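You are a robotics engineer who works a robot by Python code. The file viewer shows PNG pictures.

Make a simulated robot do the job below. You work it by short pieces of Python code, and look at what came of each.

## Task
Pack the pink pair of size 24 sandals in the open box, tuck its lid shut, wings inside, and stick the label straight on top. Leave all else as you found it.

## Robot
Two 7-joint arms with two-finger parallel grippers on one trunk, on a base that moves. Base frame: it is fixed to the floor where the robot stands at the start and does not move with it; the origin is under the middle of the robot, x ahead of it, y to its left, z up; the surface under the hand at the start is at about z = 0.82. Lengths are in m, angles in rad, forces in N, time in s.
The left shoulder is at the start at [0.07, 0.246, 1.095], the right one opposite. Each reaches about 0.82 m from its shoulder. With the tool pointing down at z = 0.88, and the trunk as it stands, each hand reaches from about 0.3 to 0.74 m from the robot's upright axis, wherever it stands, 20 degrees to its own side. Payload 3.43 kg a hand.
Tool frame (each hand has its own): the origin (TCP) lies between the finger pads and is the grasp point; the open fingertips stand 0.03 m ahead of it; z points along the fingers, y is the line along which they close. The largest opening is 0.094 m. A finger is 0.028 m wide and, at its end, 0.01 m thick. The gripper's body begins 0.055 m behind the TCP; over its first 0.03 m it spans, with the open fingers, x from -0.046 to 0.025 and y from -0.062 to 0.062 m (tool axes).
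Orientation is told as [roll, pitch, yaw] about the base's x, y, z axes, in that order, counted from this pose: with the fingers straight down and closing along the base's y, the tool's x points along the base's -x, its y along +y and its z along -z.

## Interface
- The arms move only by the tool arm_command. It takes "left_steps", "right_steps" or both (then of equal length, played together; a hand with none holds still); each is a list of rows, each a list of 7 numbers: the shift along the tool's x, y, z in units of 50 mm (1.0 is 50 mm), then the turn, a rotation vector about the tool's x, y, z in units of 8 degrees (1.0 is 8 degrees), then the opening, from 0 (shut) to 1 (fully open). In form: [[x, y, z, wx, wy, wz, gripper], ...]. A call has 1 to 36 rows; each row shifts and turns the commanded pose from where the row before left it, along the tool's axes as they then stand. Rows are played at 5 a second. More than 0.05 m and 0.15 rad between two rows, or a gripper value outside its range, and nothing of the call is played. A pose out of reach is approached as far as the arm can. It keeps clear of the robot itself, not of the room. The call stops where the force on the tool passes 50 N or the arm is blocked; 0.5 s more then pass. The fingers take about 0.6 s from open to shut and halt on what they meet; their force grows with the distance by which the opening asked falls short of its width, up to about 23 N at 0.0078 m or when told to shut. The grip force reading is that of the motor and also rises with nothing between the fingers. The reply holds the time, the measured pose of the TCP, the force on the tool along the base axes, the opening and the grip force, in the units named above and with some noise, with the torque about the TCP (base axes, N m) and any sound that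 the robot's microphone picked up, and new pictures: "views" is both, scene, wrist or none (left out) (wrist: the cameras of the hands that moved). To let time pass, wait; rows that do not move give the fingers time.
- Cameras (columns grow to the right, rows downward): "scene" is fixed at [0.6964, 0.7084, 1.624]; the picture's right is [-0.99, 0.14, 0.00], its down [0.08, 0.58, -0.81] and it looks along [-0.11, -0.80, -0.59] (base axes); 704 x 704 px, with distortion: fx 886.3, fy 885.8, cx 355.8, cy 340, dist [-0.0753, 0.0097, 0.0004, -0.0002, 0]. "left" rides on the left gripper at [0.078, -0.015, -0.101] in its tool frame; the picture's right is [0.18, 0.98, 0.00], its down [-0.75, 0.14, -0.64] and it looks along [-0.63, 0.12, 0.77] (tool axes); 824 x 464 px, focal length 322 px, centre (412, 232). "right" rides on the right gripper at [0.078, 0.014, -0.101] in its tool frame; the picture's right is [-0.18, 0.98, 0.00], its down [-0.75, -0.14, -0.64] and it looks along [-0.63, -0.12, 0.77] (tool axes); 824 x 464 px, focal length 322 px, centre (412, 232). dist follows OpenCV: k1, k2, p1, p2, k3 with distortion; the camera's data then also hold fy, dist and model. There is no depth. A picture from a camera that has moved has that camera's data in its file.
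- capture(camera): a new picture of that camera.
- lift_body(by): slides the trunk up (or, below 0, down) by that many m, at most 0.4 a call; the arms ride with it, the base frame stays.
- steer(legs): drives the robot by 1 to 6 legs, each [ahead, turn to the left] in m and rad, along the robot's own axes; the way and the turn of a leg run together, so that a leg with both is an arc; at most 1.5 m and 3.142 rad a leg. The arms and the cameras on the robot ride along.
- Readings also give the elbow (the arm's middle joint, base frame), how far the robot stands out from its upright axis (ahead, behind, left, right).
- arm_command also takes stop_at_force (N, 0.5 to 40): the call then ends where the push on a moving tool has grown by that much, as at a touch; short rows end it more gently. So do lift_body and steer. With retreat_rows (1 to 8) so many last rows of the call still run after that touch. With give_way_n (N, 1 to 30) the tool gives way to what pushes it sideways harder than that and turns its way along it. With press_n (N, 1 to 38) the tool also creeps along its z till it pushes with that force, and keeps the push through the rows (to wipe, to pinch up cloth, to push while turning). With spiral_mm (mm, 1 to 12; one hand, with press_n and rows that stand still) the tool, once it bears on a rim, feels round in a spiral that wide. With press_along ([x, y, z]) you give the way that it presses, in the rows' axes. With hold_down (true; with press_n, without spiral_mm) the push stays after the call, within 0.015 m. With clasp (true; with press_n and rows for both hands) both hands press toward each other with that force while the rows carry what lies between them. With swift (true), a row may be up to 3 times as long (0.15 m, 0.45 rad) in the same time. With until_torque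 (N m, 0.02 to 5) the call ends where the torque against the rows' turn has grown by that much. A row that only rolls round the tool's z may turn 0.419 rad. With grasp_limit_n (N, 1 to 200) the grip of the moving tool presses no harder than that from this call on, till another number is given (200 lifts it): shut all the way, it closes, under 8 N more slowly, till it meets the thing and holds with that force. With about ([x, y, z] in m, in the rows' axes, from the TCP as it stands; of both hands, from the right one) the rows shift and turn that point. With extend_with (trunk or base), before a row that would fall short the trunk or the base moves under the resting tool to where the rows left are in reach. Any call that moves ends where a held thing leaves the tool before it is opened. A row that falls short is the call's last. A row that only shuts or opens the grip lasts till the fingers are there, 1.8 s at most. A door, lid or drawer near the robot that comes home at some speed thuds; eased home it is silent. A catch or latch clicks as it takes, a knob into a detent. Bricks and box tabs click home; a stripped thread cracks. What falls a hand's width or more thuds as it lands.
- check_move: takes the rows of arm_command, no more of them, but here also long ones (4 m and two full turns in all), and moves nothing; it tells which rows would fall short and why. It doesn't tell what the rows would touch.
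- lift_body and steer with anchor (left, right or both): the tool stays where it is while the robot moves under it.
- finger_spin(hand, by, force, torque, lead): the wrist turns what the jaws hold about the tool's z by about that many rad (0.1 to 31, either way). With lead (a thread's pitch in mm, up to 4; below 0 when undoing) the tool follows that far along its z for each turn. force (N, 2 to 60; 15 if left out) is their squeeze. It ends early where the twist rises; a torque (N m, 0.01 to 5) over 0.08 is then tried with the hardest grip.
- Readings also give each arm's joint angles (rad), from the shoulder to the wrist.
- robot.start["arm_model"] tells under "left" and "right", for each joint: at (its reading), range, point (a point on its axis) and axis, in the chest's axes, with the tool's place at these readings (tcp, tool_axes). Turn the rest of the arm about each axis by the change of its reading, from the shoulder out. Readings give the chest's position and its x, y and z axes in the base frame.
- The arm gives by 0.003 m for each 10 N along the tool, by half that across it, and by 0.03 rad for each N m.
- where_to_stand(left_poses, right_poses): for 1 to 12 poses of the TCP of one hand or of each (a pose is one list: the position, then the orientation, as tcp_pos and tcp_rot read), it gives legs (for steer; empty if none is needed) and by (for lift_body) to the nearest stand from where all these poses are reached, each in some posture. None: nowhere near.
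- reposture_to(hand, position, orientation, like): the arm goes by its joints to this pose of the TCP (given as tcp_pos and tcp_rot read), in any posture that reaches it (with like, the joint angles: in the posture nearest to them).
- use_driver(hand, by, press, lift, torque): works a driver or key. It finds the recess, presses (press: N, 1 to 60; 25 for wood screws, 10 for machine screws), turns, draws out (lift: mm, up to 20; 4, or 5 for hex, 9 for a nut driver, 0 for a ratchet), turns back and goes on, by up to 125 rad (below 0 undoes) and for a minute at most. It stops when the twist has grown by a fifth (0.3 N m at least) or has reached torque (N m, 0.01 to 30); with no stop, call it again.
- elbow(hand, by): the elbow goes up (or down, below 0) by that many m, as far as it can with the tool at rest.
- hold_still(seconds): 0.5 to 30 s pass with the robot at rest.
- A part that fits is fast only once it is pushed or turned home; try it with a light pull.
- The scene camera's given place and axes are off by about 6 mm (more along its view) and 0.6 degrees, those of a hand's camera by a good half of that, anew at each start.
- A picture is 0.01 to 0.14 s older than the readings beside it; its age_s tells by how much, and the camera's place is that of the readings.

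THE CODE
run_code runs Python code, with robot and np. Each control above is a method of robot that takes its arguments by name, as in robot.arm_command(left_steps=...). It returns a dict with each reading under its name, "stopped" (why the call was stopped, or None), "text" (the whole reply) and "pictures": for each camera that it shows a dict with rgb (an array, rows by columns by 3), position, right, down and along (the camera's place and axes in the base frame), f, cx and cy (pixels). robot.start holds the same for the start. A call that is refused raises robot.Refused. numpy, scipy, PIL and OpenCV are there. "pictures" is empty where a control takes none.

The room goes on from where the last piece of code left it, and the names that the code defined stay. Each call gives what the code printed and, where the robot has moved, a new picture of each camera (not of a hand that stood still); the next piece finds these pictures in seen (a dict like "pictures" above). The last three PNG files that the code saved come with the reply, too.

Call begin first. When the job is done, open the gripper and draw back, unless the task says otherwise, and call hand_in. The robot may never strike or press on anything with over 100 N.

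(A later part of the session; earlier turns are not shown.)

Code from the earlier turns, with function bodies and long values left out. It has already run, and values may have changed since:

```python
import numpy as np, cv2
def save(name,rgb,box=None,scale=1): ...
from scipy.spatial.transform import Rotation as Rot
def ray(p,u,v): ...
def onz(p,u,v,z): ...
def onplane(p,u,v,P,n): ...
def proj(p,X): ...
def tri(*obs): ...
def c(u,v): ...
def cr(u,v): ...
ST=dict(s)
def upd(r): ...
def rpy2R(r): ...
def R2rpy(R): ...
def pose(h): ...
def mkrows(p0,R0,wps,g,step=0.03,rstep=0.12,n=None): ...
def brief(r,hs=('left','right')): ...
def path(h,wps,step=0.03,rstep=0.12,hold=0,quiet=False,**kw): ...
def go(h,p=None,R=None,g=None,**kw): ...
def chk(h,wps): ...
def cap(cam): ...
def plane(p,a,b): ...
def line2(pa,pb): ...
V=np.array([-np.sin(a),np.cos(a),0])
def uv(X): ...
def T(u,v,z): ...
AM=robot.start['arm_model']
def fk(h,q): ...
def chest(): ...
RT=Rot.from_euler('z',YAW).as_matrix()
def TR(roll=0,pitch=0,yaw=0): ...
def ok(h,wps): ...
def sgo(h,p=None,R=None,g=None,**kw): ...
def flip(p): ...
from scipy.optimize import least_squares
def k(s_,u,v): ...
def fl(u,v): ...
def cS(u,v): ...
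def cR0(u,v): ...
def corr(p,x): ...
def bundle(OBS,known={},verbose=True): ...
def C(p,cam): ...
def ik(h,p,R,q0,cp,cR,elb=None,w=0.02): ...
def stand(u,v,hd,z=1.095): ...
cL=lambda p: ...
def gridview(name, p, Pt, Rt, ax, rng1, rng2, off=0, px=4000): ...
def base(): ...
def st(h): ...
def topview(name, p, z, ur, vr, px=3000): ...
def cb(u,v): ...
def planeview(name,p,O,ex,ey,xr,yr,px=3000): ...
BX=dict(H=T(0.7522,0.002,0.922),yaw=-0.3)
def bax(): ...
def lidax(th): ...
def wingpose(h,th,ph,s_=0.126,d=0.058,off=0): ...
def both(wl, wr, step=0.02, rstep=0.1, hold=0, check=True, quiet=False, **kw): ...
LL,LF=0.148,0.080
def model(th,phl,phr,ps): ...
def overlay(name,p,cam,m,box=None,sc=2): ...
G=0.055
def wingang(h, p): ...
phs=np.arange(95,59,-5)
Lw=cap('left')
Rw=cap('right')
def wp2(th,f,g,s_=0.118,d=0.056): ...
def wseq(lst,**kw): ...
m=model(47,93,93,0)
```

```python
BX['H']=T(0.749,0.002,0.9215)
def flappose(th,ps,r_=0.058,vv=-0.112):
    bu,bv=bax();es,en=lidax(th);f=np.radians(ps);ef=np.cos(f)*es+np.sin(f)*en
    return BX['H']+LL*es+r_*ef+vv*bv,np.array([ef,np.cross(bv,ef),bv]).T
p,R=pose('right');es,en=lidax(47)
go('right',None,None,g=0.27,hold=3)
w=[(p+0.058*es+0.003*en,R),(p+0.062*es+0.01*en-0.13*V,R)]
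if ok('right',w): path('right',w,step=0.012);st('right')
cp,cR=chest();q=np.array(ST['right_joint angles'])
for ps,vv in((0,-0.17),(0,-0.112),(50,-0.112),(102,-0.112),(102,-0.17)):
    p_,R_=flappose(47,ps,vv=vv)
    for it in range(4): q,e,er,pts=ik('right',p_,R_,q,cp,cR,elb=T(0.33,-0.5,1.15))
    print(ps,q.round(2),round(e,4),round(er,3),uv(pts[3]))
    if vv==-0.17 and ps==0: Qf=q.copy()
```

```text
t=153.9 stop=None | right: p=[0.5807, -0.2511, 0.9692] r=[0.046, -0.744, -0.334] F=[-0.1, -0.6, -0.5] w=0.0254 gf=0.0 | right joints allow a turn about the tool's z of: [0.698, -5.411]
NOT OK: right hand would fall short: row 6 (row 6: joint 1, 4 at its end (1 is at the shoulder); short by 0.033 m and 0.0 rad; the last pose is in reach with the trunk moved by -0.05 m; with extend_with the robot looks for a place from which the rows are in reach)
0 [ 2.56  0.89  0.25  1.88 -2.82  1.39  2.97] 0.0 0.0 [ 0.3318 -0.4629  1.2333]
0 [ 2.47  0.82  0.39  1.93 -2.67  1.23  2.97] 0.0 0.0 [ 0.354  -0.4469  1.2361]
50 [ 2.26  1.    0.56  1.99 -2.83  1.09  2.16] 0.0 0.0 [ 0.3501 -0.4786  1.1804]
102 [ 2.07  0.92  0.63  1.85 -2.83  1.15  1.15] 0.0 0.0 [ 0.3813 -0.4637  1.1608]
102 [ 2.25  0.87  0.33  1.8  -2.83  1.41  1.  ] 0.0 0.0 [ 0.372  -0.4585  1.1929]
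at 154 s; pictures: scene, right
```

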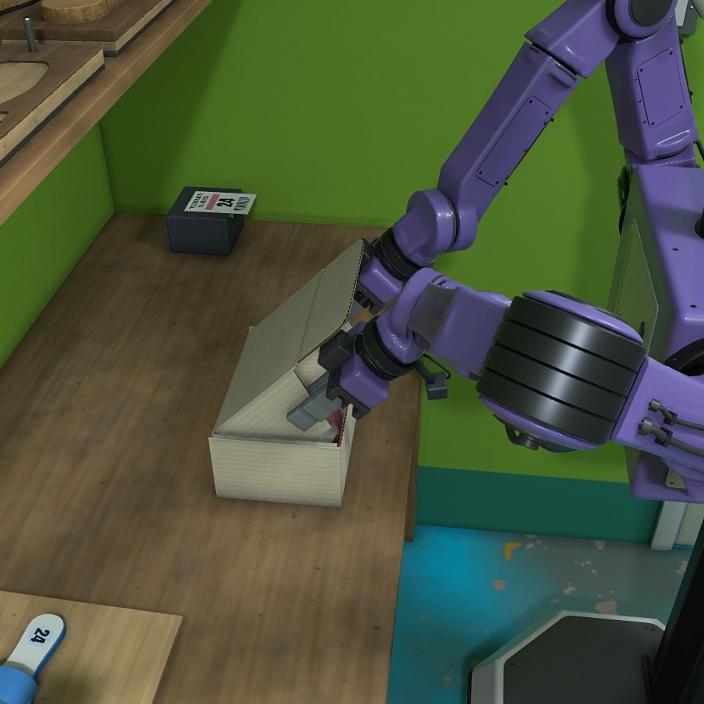

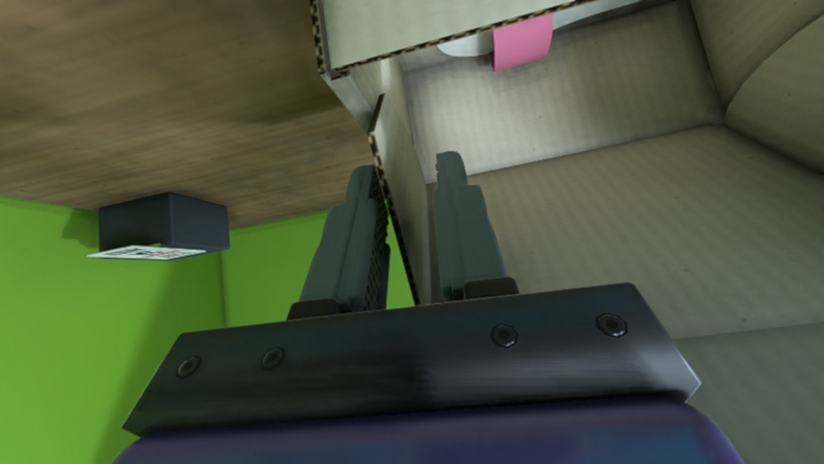

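```python
w=[(p+0.04*es+0.008*en,R)]
if ok('right',w): path('right',w,step=0.012);st('right')
r=upd(robot.elbow(hand='right',by=-0.12));brief(r,('right',));st('right');st('left')
```

```text
t=155.3 stop=None | right: p=[0.5483, -0.2431, 0.9948] r=[0.047, -0.747, -0.33] F=[-0.2, -0.9, -0.4] w=0.0254 gf=0.0 | right joints allow a turn about the tool's z of: [0.873, -5.061]
right uvz [ 0.592  -0.096   0.9948] rpy [  2.7 -42.8  -4.2] elbow [ 0.282  -0.2468  1.3737] q [2.965, 0.068, 0.565, 2.353, -1.501, -0.552, 2.155] w 0.0254
t=156.8 stop=None | right: p=[0.5483, -0.2433, 0.9949] r=[0.047, -0.745, -0.333] F=[-0.1, -0.6, -0.7] w=0.0254 gf=0.0
right uvz [ 0.5921 -0.0962  0.9949] rpy [  2.7 -42.7  -4.4] elbow [ 0.3875 -0.3997  1.2584] q [2.368, 0.648, 1.009, 2.353, -1.543, -1.381, 2.206] w 0.0254
left uvz [0.6257 0.1006 0.9706] rpy [ -3.1 -43.    4. ] elbow [0.4094 0.3893 1.2613] q [2.374, 0.576, 0.881, 2.272, -1.66, -1.241, 2.203] w 0.0069
at 157 s; pictures: scene, right
```

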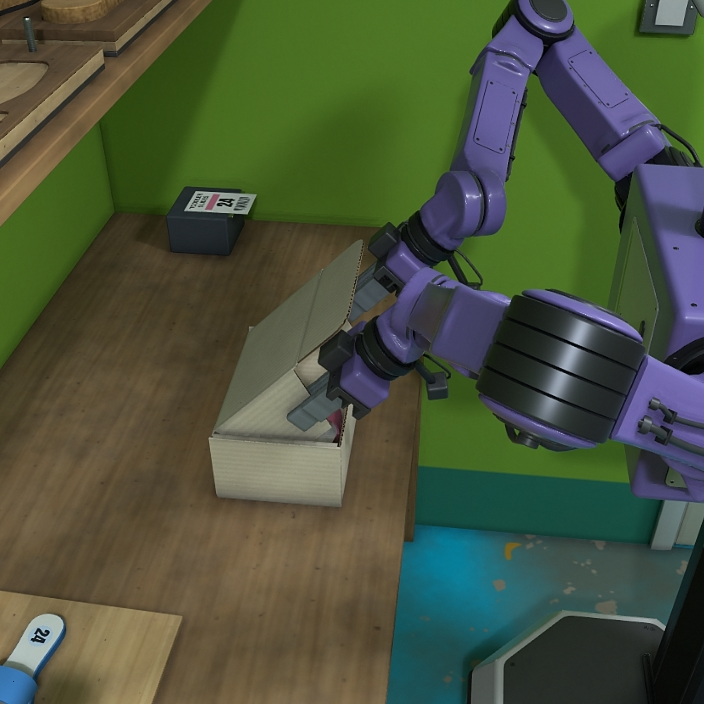

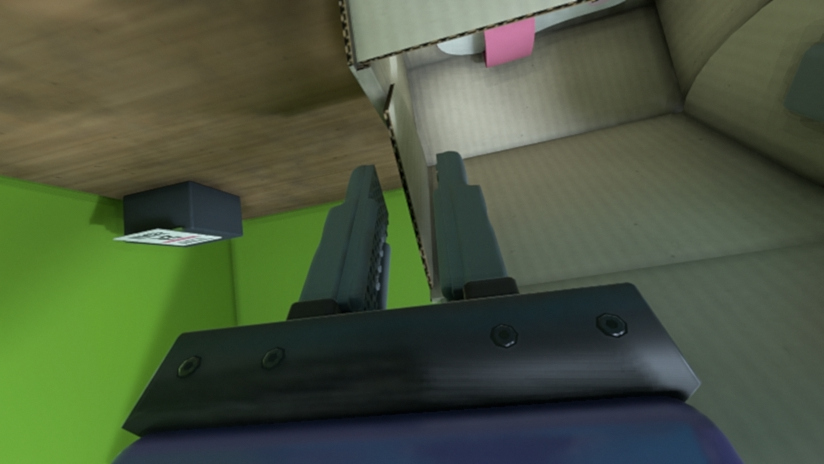

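```python
w=[(p+0.052*es+0.012*en,R),(p+0.045*es+0.012*en-0.06*V,RT@Rot.from_euler('z',15,degrees=True).as_matrix()@RT.T@R),(T(0.62,-0.25,1.03),TR(0,-25,30))]
if ok('right',w): path('right',w,step=0.012);st('right')
def branches(h,poses,elb,n=24,seed=0):
    rs=np.random.RandomState(seed);rng=np.array(AM[h]['range']);out=[];cp,cR=chest()
    for t in range(n):
        q=np.array(ST[h+'_joint angles']);q[4:]=rs.uniform(rng[4:,0],rng[4:,1]);qs=[];good=True
        for p_,R_ in poses:
            for it in range(3 if not qs else 1): q,e,er,pts=ik(h,p_,R_,q,cp,cR,elb=elb)
            if e>0.002 or er>0.01: good=False;break
            qs.append(q.copy())
        if good:
            qs=np.array(qs);mg=min((qs-rng[:,0]).min(),(rng[:,1]-qs).min())
            if not any(np.abs(o[1][0]-qs[0]).max()<0.6 for o in out): out.append((mg,qs))
    out.sort(key=lambda o:-o[0])
    for mg,qs in out: print(round(mg,2),qs[0].round(2),qs[-1].round(2))
    return out
FLIP=np.diag([-1.,-1,1])
ps_=[flappose(47,0,vv=-0.17)]+[flappose(47,x) for x in(0,25,50,75,102)]+[flappose(47,102,vv=-0.17)]
bA=branches('right',ps_,T(0.33,-0.5,1.15));print()
bB=branches('right',[(p_,R_@FLIP) for p_,R_ in ps_],T(0.33,-0.5,1.15))
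```

```text
t=160.6 stop=None | right: p=[0.5366, -0.3997, 1.0276] r=[-0.002, -0.433, 0.27] F=[0.8, -0.1, -0.3] w=0.0254 gf=0.0 | right joints allow a turn about the tool's z of: [2.618, -3.665]
right uvz [ 0.6205 -0.2505  1.0276] rpy [ -0.1 -24.8  30.2] elbow [ 0.295  -0.5063  1.1775] q [2.457, 1.215, 0.937, 2.103, -0.941, -1.417, 0.684] w 0.0254
0.52 [ 2.24  1.19  0.73  1.89  0.66 -1.21  0.85] [ 2.03  1.1   0.69  1.8   0.76 -1.26 -1.18]
0.03 [ 2.56  0.89  0.25  1.89 -2.82  1.39  2.97] [ 2.26  0.87  0.33  1.8  -2.83  1.41  1.  ]

0.03 [ 2.55  0.91  0.27  1.89 -2.83  1.38 -0.15] [ 2.26  0.87  0.33  1.8  -2.83  1.41 -2.14]
0.03 [1.55 1.3  1.54 1.89 2.83 1.16 0.45] [ 1.35  1.24  1.52  1.8   2.83  1.19 -1.56]
at 161 s; pictures: scene, right
```

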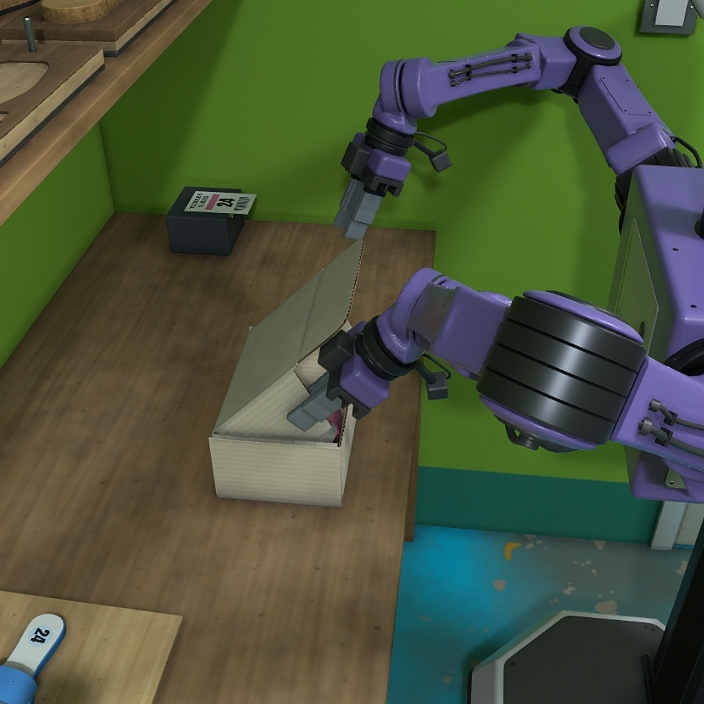

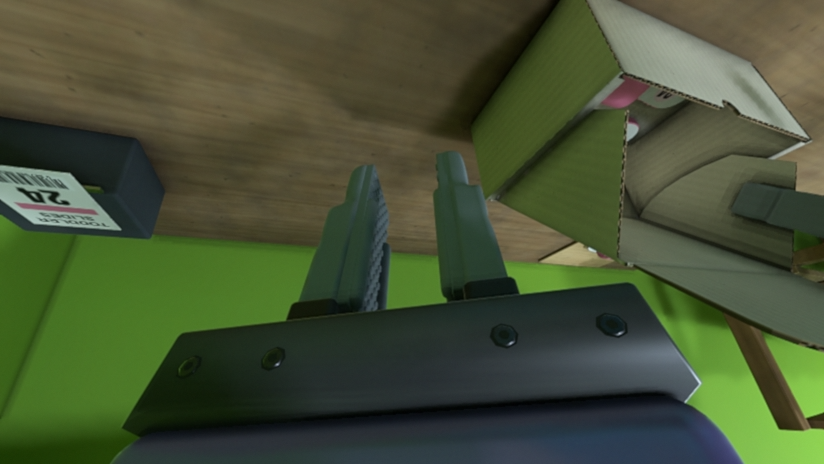

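```python
p_,R_=flappose(47,0,vv=-0.21)
sgo('right',p_,R_,g=0.3,step=0.02,rstep=0.1);st('right')
sgo('right',*flappose(47,0,vv=-0.155),step=0.015,hold=3);st('right')
m=model(47,93,87,0)
overlay('a.png',cap('right'),'right',m,(204,0,724,330),2.4)
```

```text
t=165.3 stop=None | right: p=[0.5348, -0.3557, 1.0746] r=[1.578, 0.81, -0.259] F=[-0.2, -0.1, -0.4] w=0.0281 gf=0.0 | right joints allow a turn about the tool's z of: [2.269, -4.014]
right uvz [ 0.6076 -0.2083  1.0746] rpy [90.4 46.4 -0.1] elbow [ 0.2983 -0.5169  1.1243] q [2.117, 1.309, 0.899, 1.833, 0.553, -1.314, 0.988] w 0.0281
t=166.8 stop=None | right: p=[0.5487, -0.3006, 1.0708] r=[1.565, 0.827, -0.267] F=[0.9, -0.4, -0.4] w=0.0281 gf=0.0 | right joints allow a turn about the tool's z of: [2.269, -4.189]
right uvz [ 0.607  -0.1515  1.0708] rpy [89.7 47.4 -0.6] elbow [ 0.3229 -0.5068  1.1381] q [2.094, 1.21, 0.911, 1.909, 0.565, -1.133, 0.881] w 0.0281
at 167 s; pictures: scene, right, a.png
```

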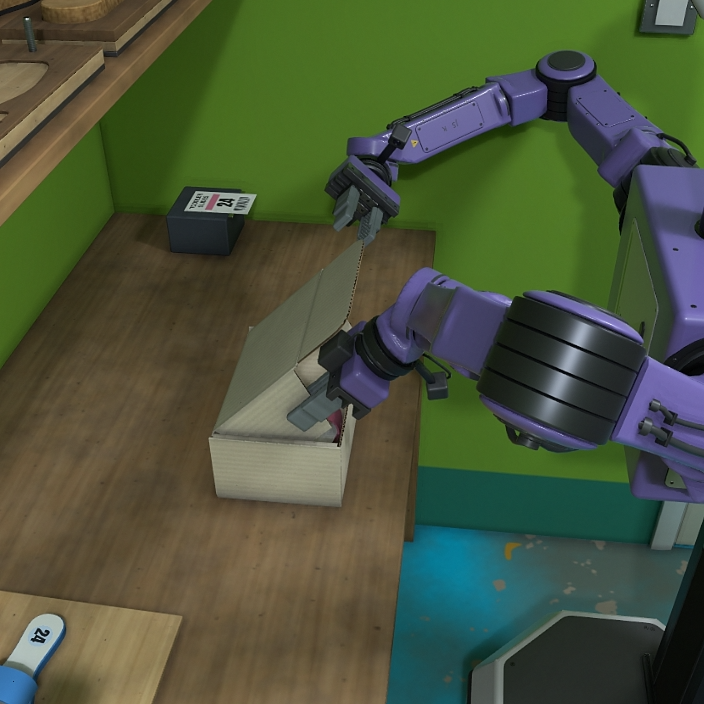

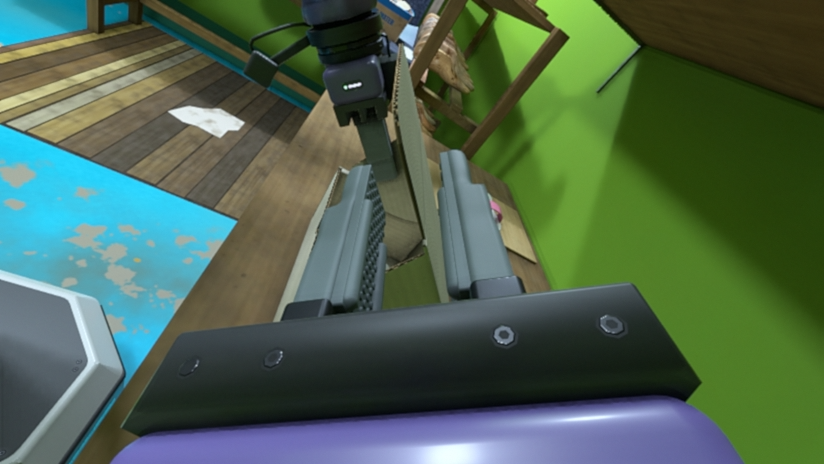

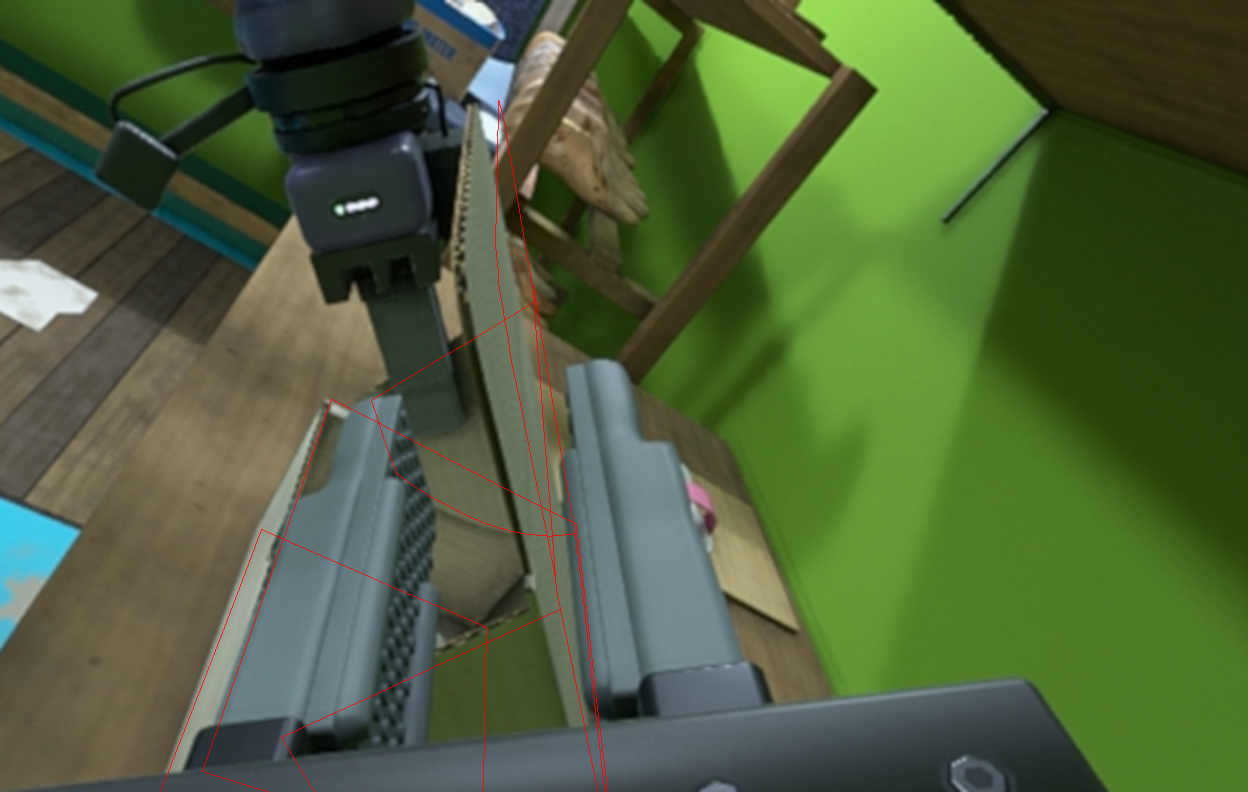

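```python
Sx=cap('scene');Rx=cap('right')
save('a.png',Sx['rgb'],(280,220,400,390),7);save('b.png',Rx['rgb'],(340,30,480,310),4)
cS_=lambda p:C(p,'scene');cR_=lambda p:C(p,'right')
def lidco(X,th=0):
    bu,bv=bax();d=np.array(X)-BX['H'];return dict(v=round(d@bv,4),rad=round(np.hypot(d@bu,d[2]),4),ang=round(np.degrees(np.arctan2(d[2],-d@bu)),1))
X,e=tri((cS_(Sx),160+487/3,230+118/3),(cR_(Rx),204+530/2.4,580/2.4));print(uv(X),e,lidco(X))
```

```text
[ 0.6438 -0.0975  1.028 ] [0.0025, 0.0025] {'v': np.float64(-0.1001), 'rad': np.float64(0.1493), 'ang': np.float64(45.5)}
at 167 s; pictures: a.png, b.png
```

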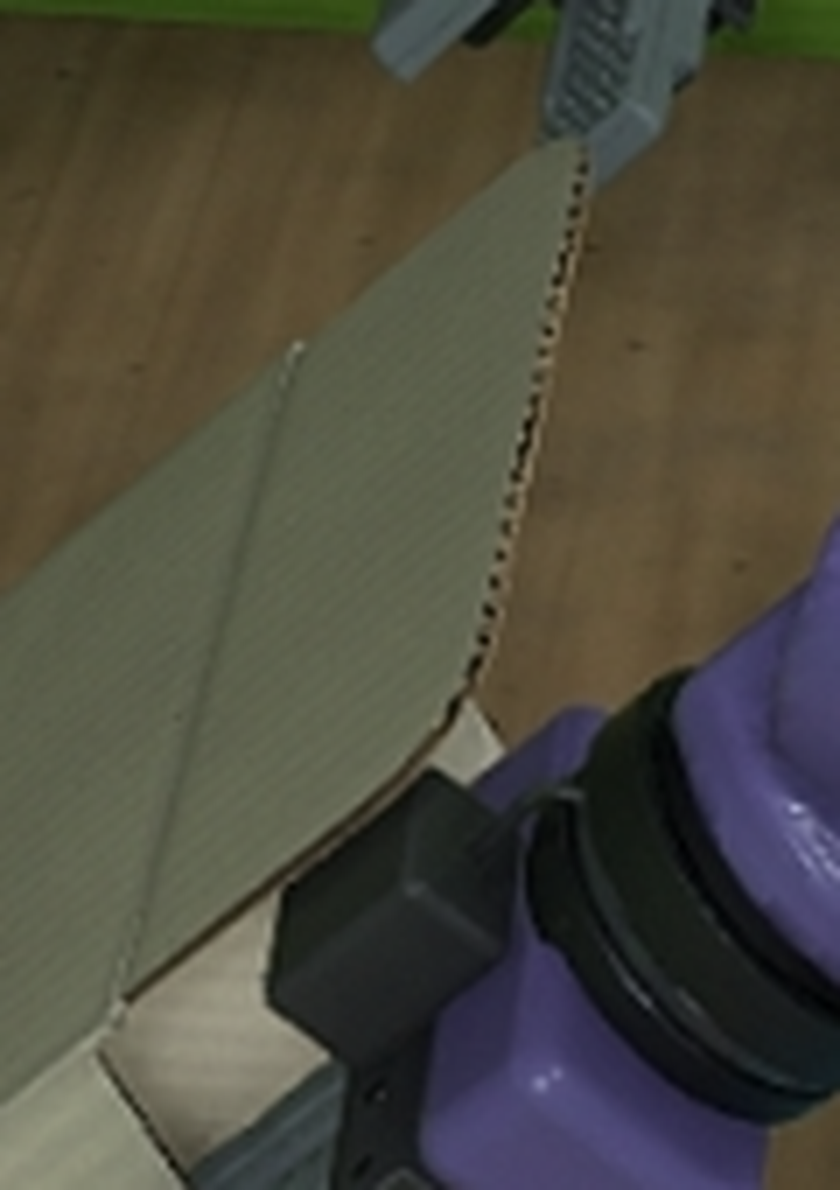

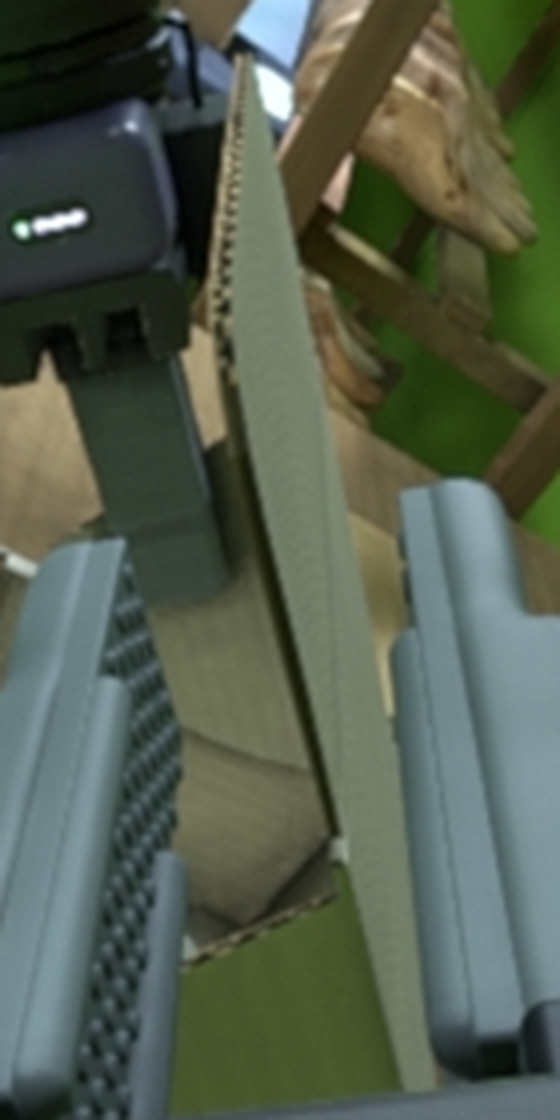

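```python
sgo('right',*flappose(45.5,1,r_=0.056,vv=-0.112),step=0.01,hold=2);st('right')
go('right',None,None,g=0.13,hold=3)
Ra=cap('right');save('a.png',Ra['rgb'],(300,0,520,310),3)
```

```text
t=168.4 stop=None | right: p=[0.5584, -0.2583, 1.0675] r=[1.573, 0.777, -0.26] F=[0.1, -0.7, 0.0] w=0.0281 gf=0.0 | right joints allow a turn about the tool's z of: [2.443, -4.363]
right uvz [ 0.6057 -0.1081  1.0675] rpy [90.1 44.5 -0.2] elbow [ 0.3422 -0.4946  1.1392] q [2.025, 1.133, 0.979, 1.951, 0.585, -1.0, 0.735] w 0.0281
t=169.5 stop=None | right: p=[0.5583, -0.2583, 1.0675] r=[1.573, 0.777, -0.26] F=[0.9, -0.4, 1.4] w=0.0121 gf=0.0 | right joints allow a turn about the tool's z of: [2.443, -4.363]
at 170 s; pictures: scene, right, a.png
```

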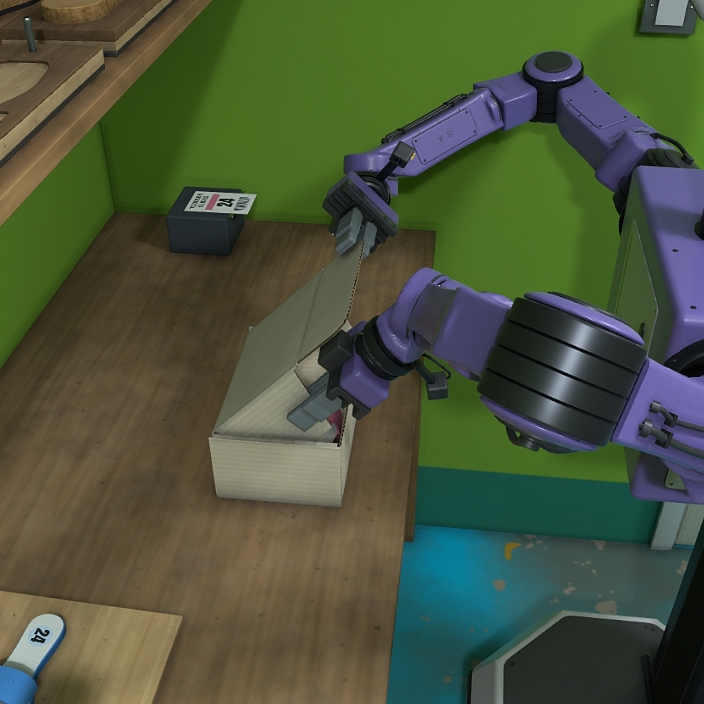

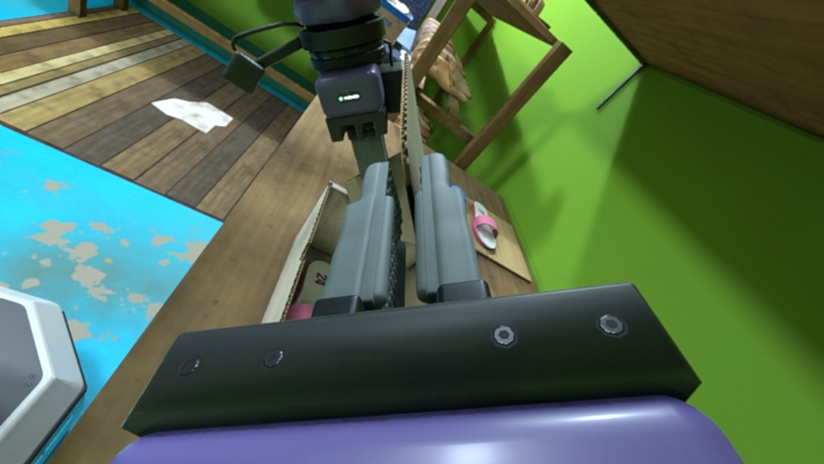

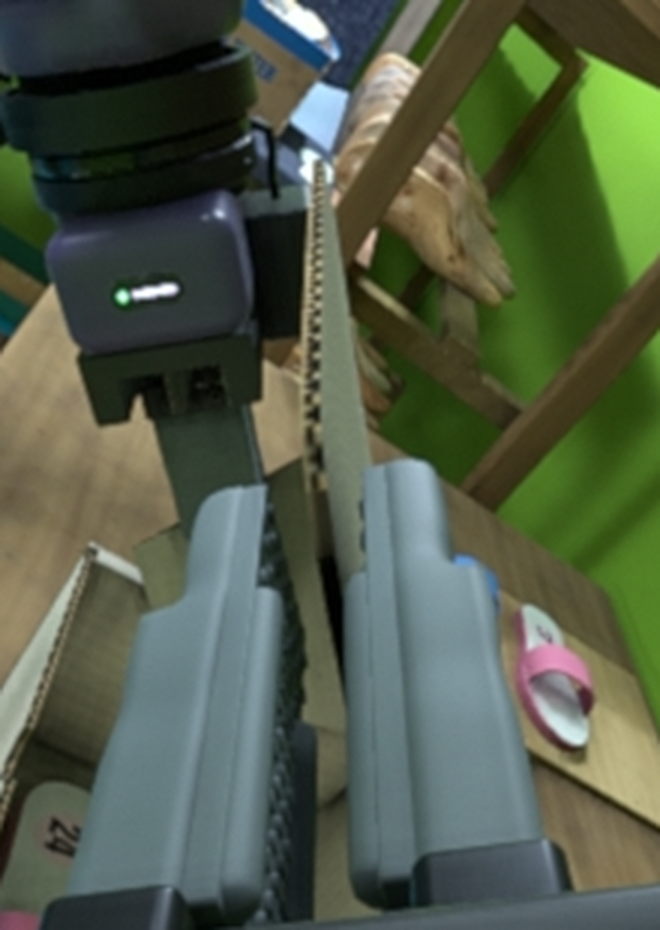

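```python
go('right',None,None,g=0.0,hold=4)
go('left',None,None,g=0.27,hold=3)
p,R=pose('left');es,en=lidax(46)
w=[(p+0.052*es+0.012*en,R),(p+0.045*es+0.012*en+0.06*V,RT@Rot.from_euler('z',-15,degrees=True).as_matrix()@RT.T@R),(T(0.62,0.25,1.03),TR(0,-25,-30))]
if ok('left',w): path('left',w,step=0.012);st('left')
overlay('a.png',cap('scene'),'scene',model(45.5,87,87,1),(160,200,460,530),3)
```

```text
t=170.9 stop=None | right: p=[0.5585, -0.2587, 1.0673] r=[1.571, 0.779, -0.256] F=[-0.3, 0.8, -0.4] w=0.0019 gf=23.0 | right joints allow a turn about the tool's z of: [2.443, -4.363]
t=172.1 stop=None | left: p=[0.632, -0.0605, 0.9693] r=[-0.051, -0.747, -0.19] F=[-1.3, 0.4, -0.5] w=0.0258 gf=0.0 | left joints allow a turn about the tool's z of: [5.236, -0.698]
t=176.6 stop=None | left: p=[0.6611, 0.0839, 1.0302] r=[0.0, -0.436, -0.775] F=[-0.2, -1.0, -0.4] w=0.0258 gf=0.1 | left joints allow a turn about the tool's z of: [3.84, -2.443]
left uvz [0.6182 0.2489 1.0302] rpy [  0.  -25.  -29.7] elbow [0.3018 0.5144 1.1878] q [2.599, 1.208, 0.794, 2.14, -0.937, -1.375, 0.71] w 0.0258
at 177 s; pictures: scene, right, left, a.png
```

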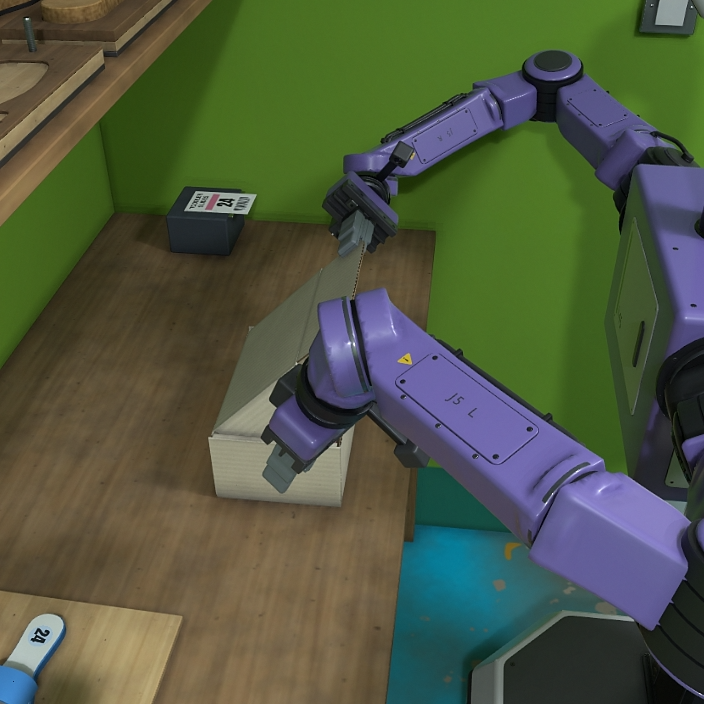

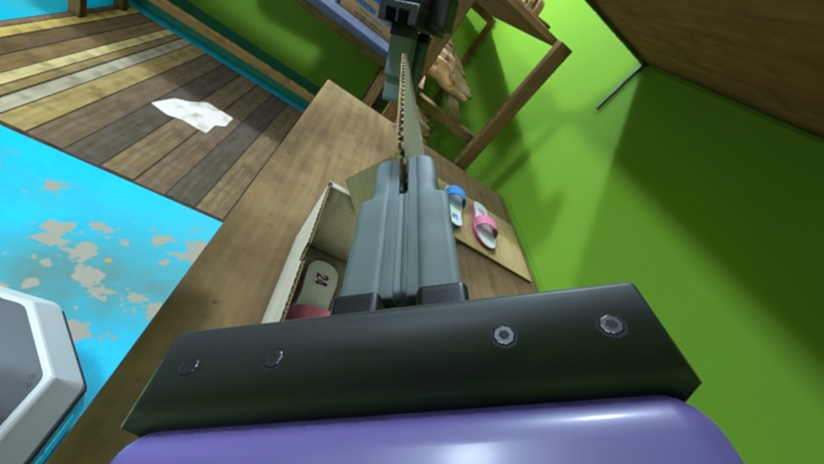

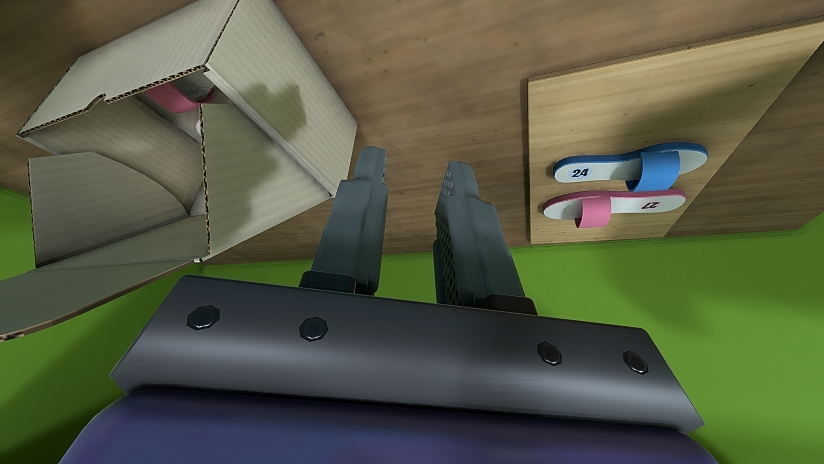

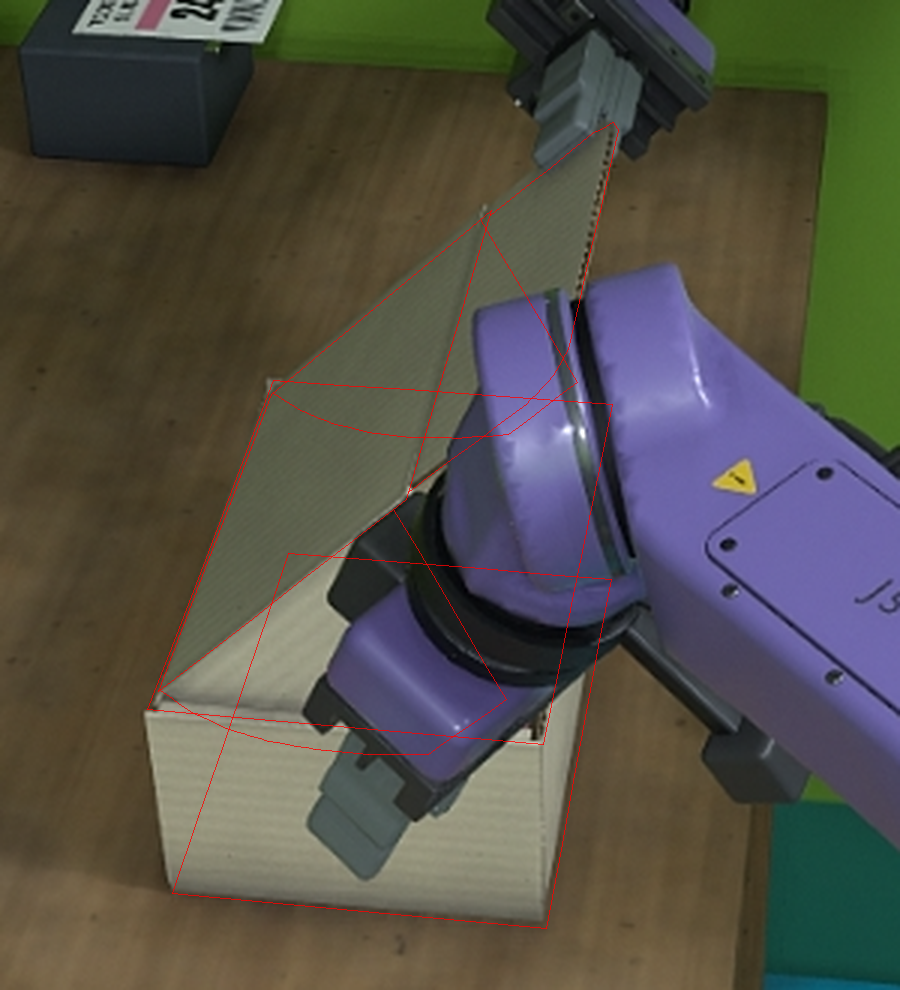

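```python
sgo('left',T(0.50,0.22,1.0),TR(0,-15,-50),g=1.0,step=0.02);st('left')
BX['H']=T(0.7495,0.002,0.9215)
pr,Rr=pose('right');bu,bv=bax();es,en=lidax(45.6);CR=BX['H']+0.149*es
def about(p,R,c,ax,deg):
    M=Rot.from_rotvec(np.array(ax)*np.radians(deg)).as_matrix();return c+M@(p-c),M@R
print(np.cross(es,en)@bv)
w=[about(pr,Rr,CR,-bv,x) for x in np.arange(5,56,5)]
if ok('right',w): path('right',w,hold=3);st('right')
m=model(45.6,87,87,56)
overlay('a.png',cap('scene'),'scene',m,(160,200,460,530),3);overlay('b.png',cap('left'),'left',m,(100,0,724,330),2)
```

```text
t=178.7 stop=None | left: p=[0.5406, 0.0879, 0.9992] r=[-0.002, -0.263, -1.132] F=[-0.1, -0.5, -0.3] w=0.0942 gf=0.1 | left joints allow a turn about the tool's z of: [3.665, -2.443]
left uvz [0.5006 0.2222 0.9992] rpy [ -0.1 -15.1 -50.2] elbow [0.2755 0.5289 1.1559] q [2.691, 1.363, 0.778, 2.449, -0.754, -1.634, 0.641] w 0.0942
-1.0
t=181.6 stop=None | right: p=[0.5418, -0.2547, 1.0189] r=[1.566, -0.176, -0.258] F=[0.7, 0.5, 0.5] w=0.0019 gf=22.9 | right joints allow a turn about the tool's z of: [3.665, -2.967]
right uvz [ 0.5887 -0.1089  1.0189] rpy [ 89.7 -10.1  -0.1] elbow [ 0.3348 -0.5029  1.1104] q [1.803, 1.187, 1.096, 1.99, 0.482, -0.967, -0.286] w 0.0019
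at 182 s; pictures: scene, right, left, a.png, b.png
```

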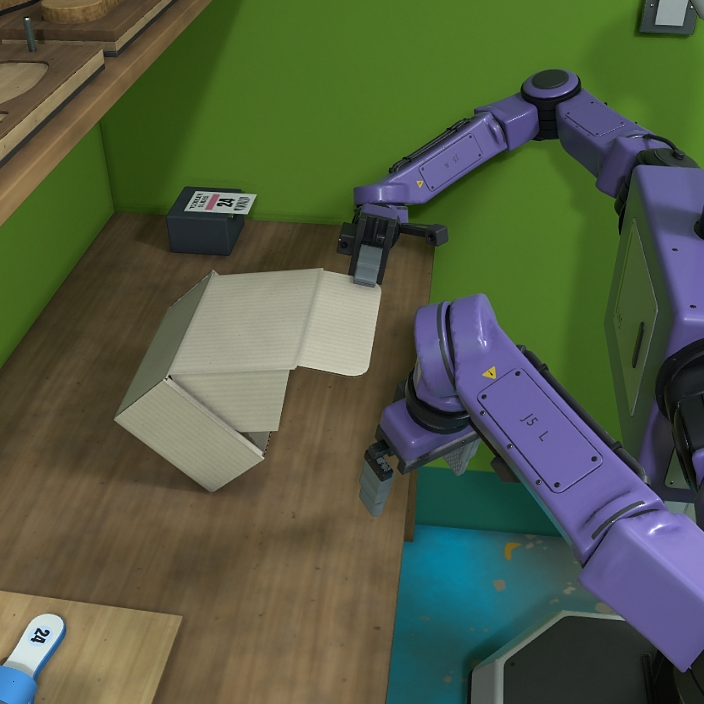

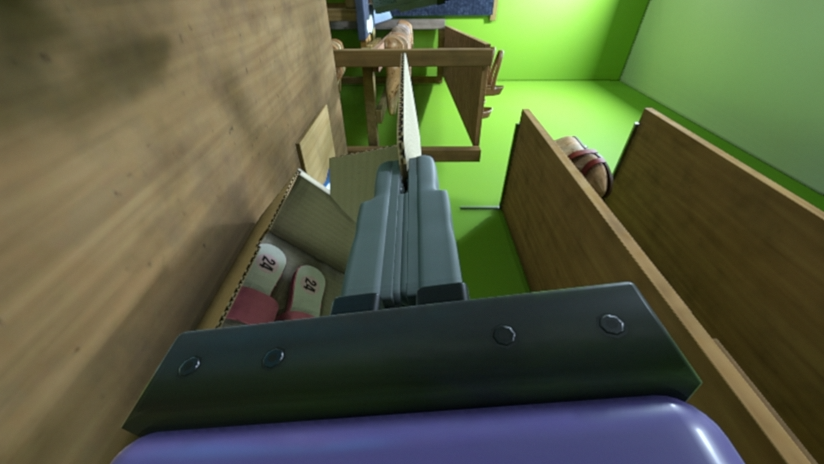

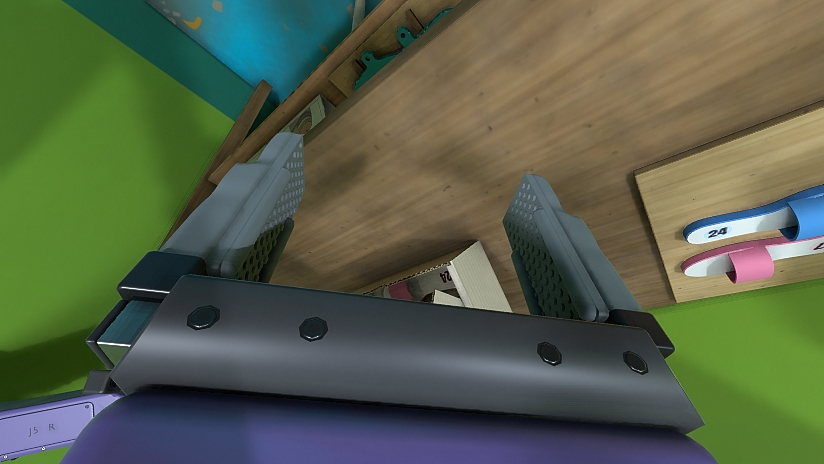

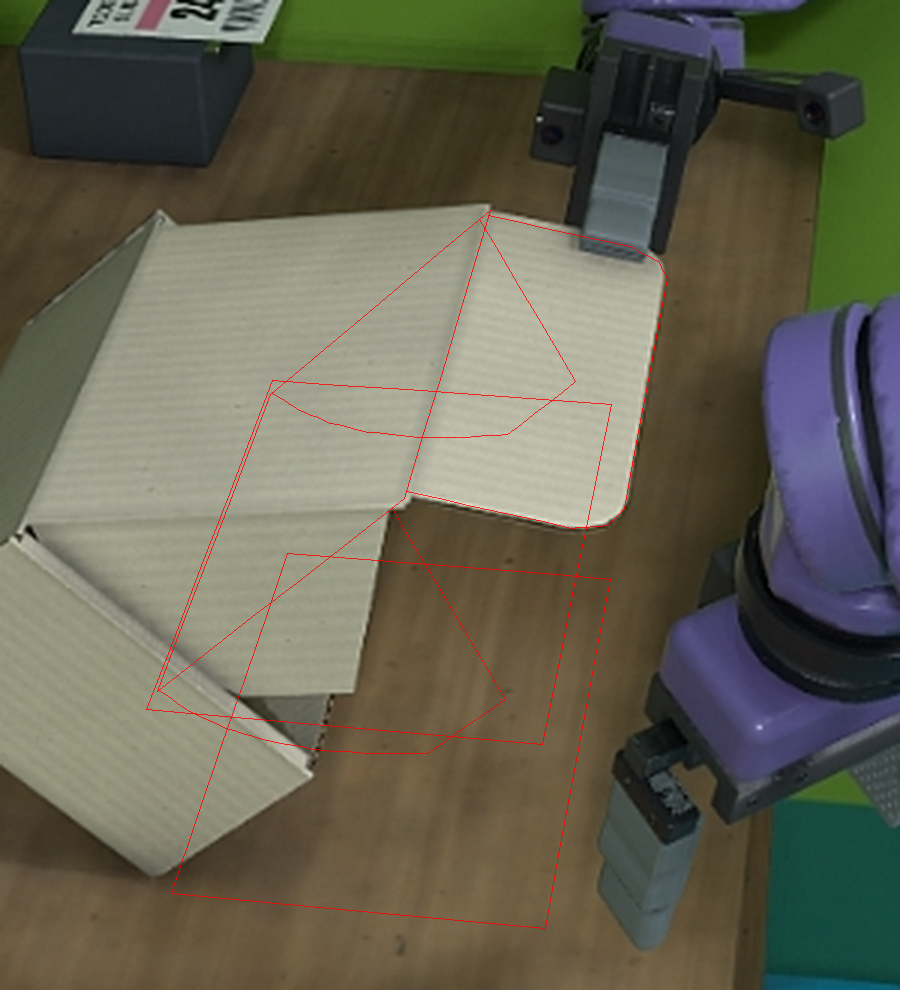

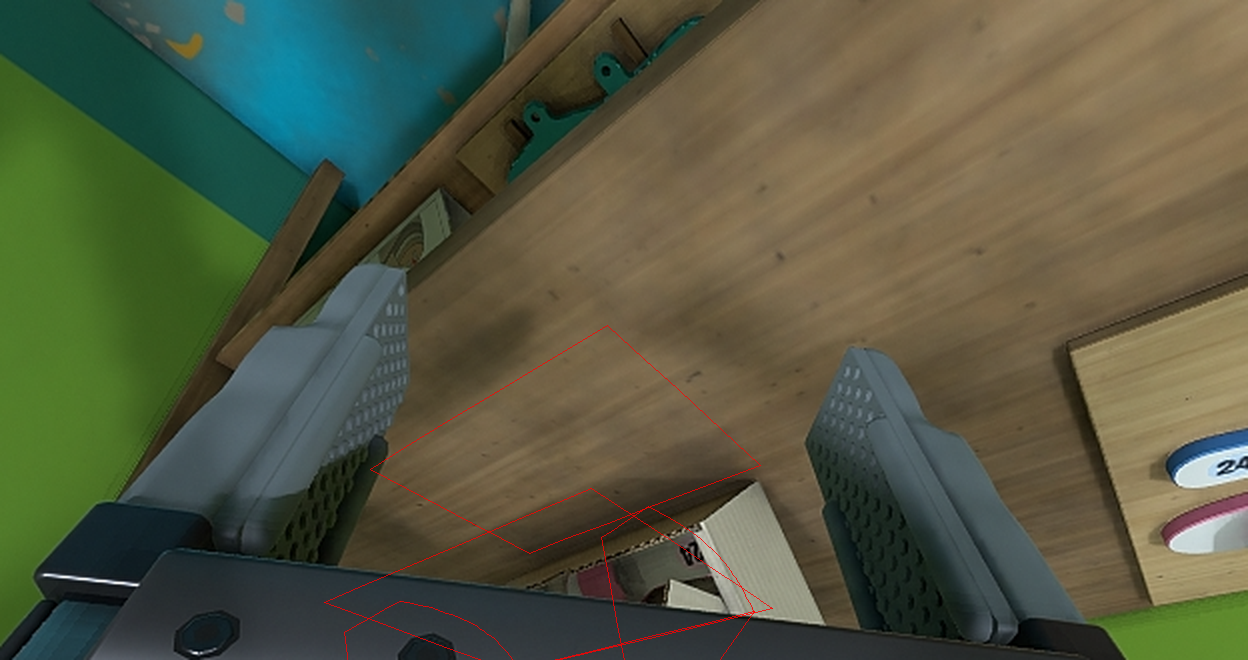

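```python
w=[about(pr,Rr,CR,-bv,x) for x in np.arange(52,21,-2.5)]
if ok('right',w): path('right',w,hold=3);st('right')
overlay('a.png',cap('scene'),'scene',model(45.6,87,87,23),(130,200,430,530),3)
```

```text
t=184.9 stop=None | right: p=[0.5467, -0.2539, 1.0499] r=[1.575, 0.373, -0.259] F=[-0.3, -0.1, 1.2] w=0.0019 gf=23.0 | right joints allow a turn about the tool's z of: [2.967, -4.014]
right uvz [ 0.5932 -0.1069  1.0499] rpy [90.2 21.4 -0.1] elbow [ 0.3362 -0.5003  1.1302] q [1.951, 1.169, 1.012, 1.99, 0.548, -0.976, 0.293] w 0.0019
at 185 s; pictures: scene, right, a.png
```

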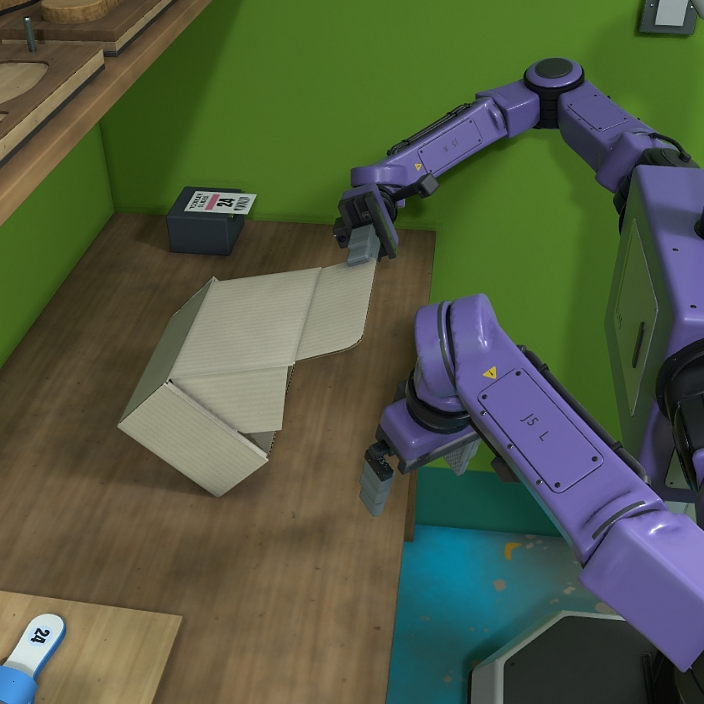

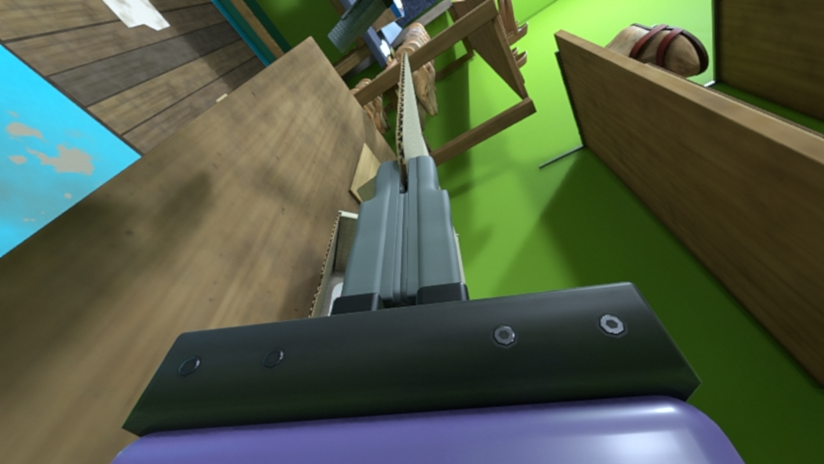

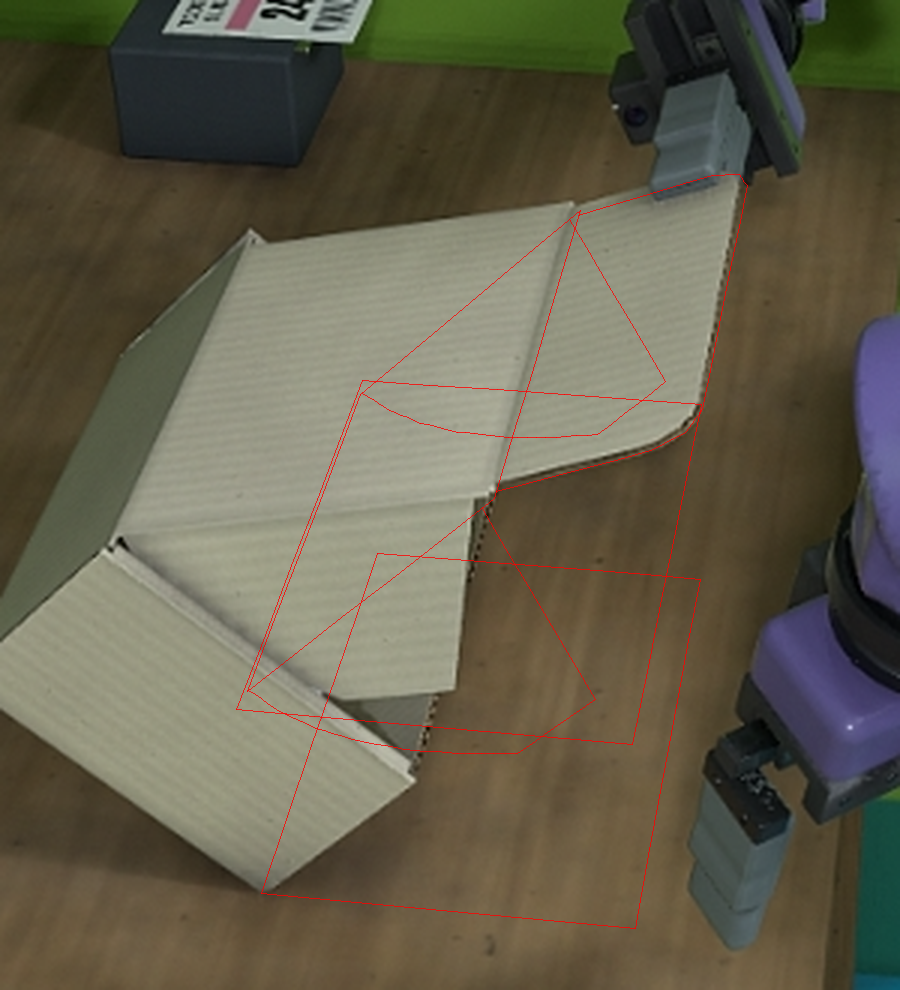

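```python
Sx=cap('scene');save('a.png',Sx['rgb'],(100,250,400,520),3.5)
def boxpts(x):
    u0,v0,yaw,tilt=x
    Rb=RT@Rot.from_euler('z',yaw,degrees=True).as_matrix()@Rot.from_euler('y',-tilt,degrees=True).as_matrix()
    O=T(u0,v0,0.8215)
    return {n:O+Rb@np.array(q) for n,q in dict(FLb=(0,.1135,0),FLt=(0,.1135,.101),BLt=(.1565,.1135,.101),BLb=(.1565,.1135,0),BRt=(.1565,-.1135,.101),BRb=(.1565,-.1135,0),FRt=(0,-.1135,.101),FRb=(0,-.1135,0)).items()}
def c3(u,v,x0=130,y0=200,sc=3): x,y=k(sc,u,v);return np.array([x0+x,y0+y])
ob=dict(FLb=c3(263,891),FLt=c3(416,778),BLt=c3(102,550),BRt=c3(250,229),BLb=np.array([118,428]),BRb=c3(123,353))
o=least_squares(lambda x:np.concatenate([proj(cS_(Sx),boxpts(x)[n])-ob[n] for n in ob]),[0.75,0,0,35]);print(o.x,o.fun.round(1))
XT=o.x
```

```text
[ 0.7483  0.005   0.0342 42.7619] [ 1.3  1.6  1.1  0.2 -0.  -1.4  0.3 -0.1 -2.2 -1.7 -0.5  1.2]
at 185 s; pictures: a.png
```

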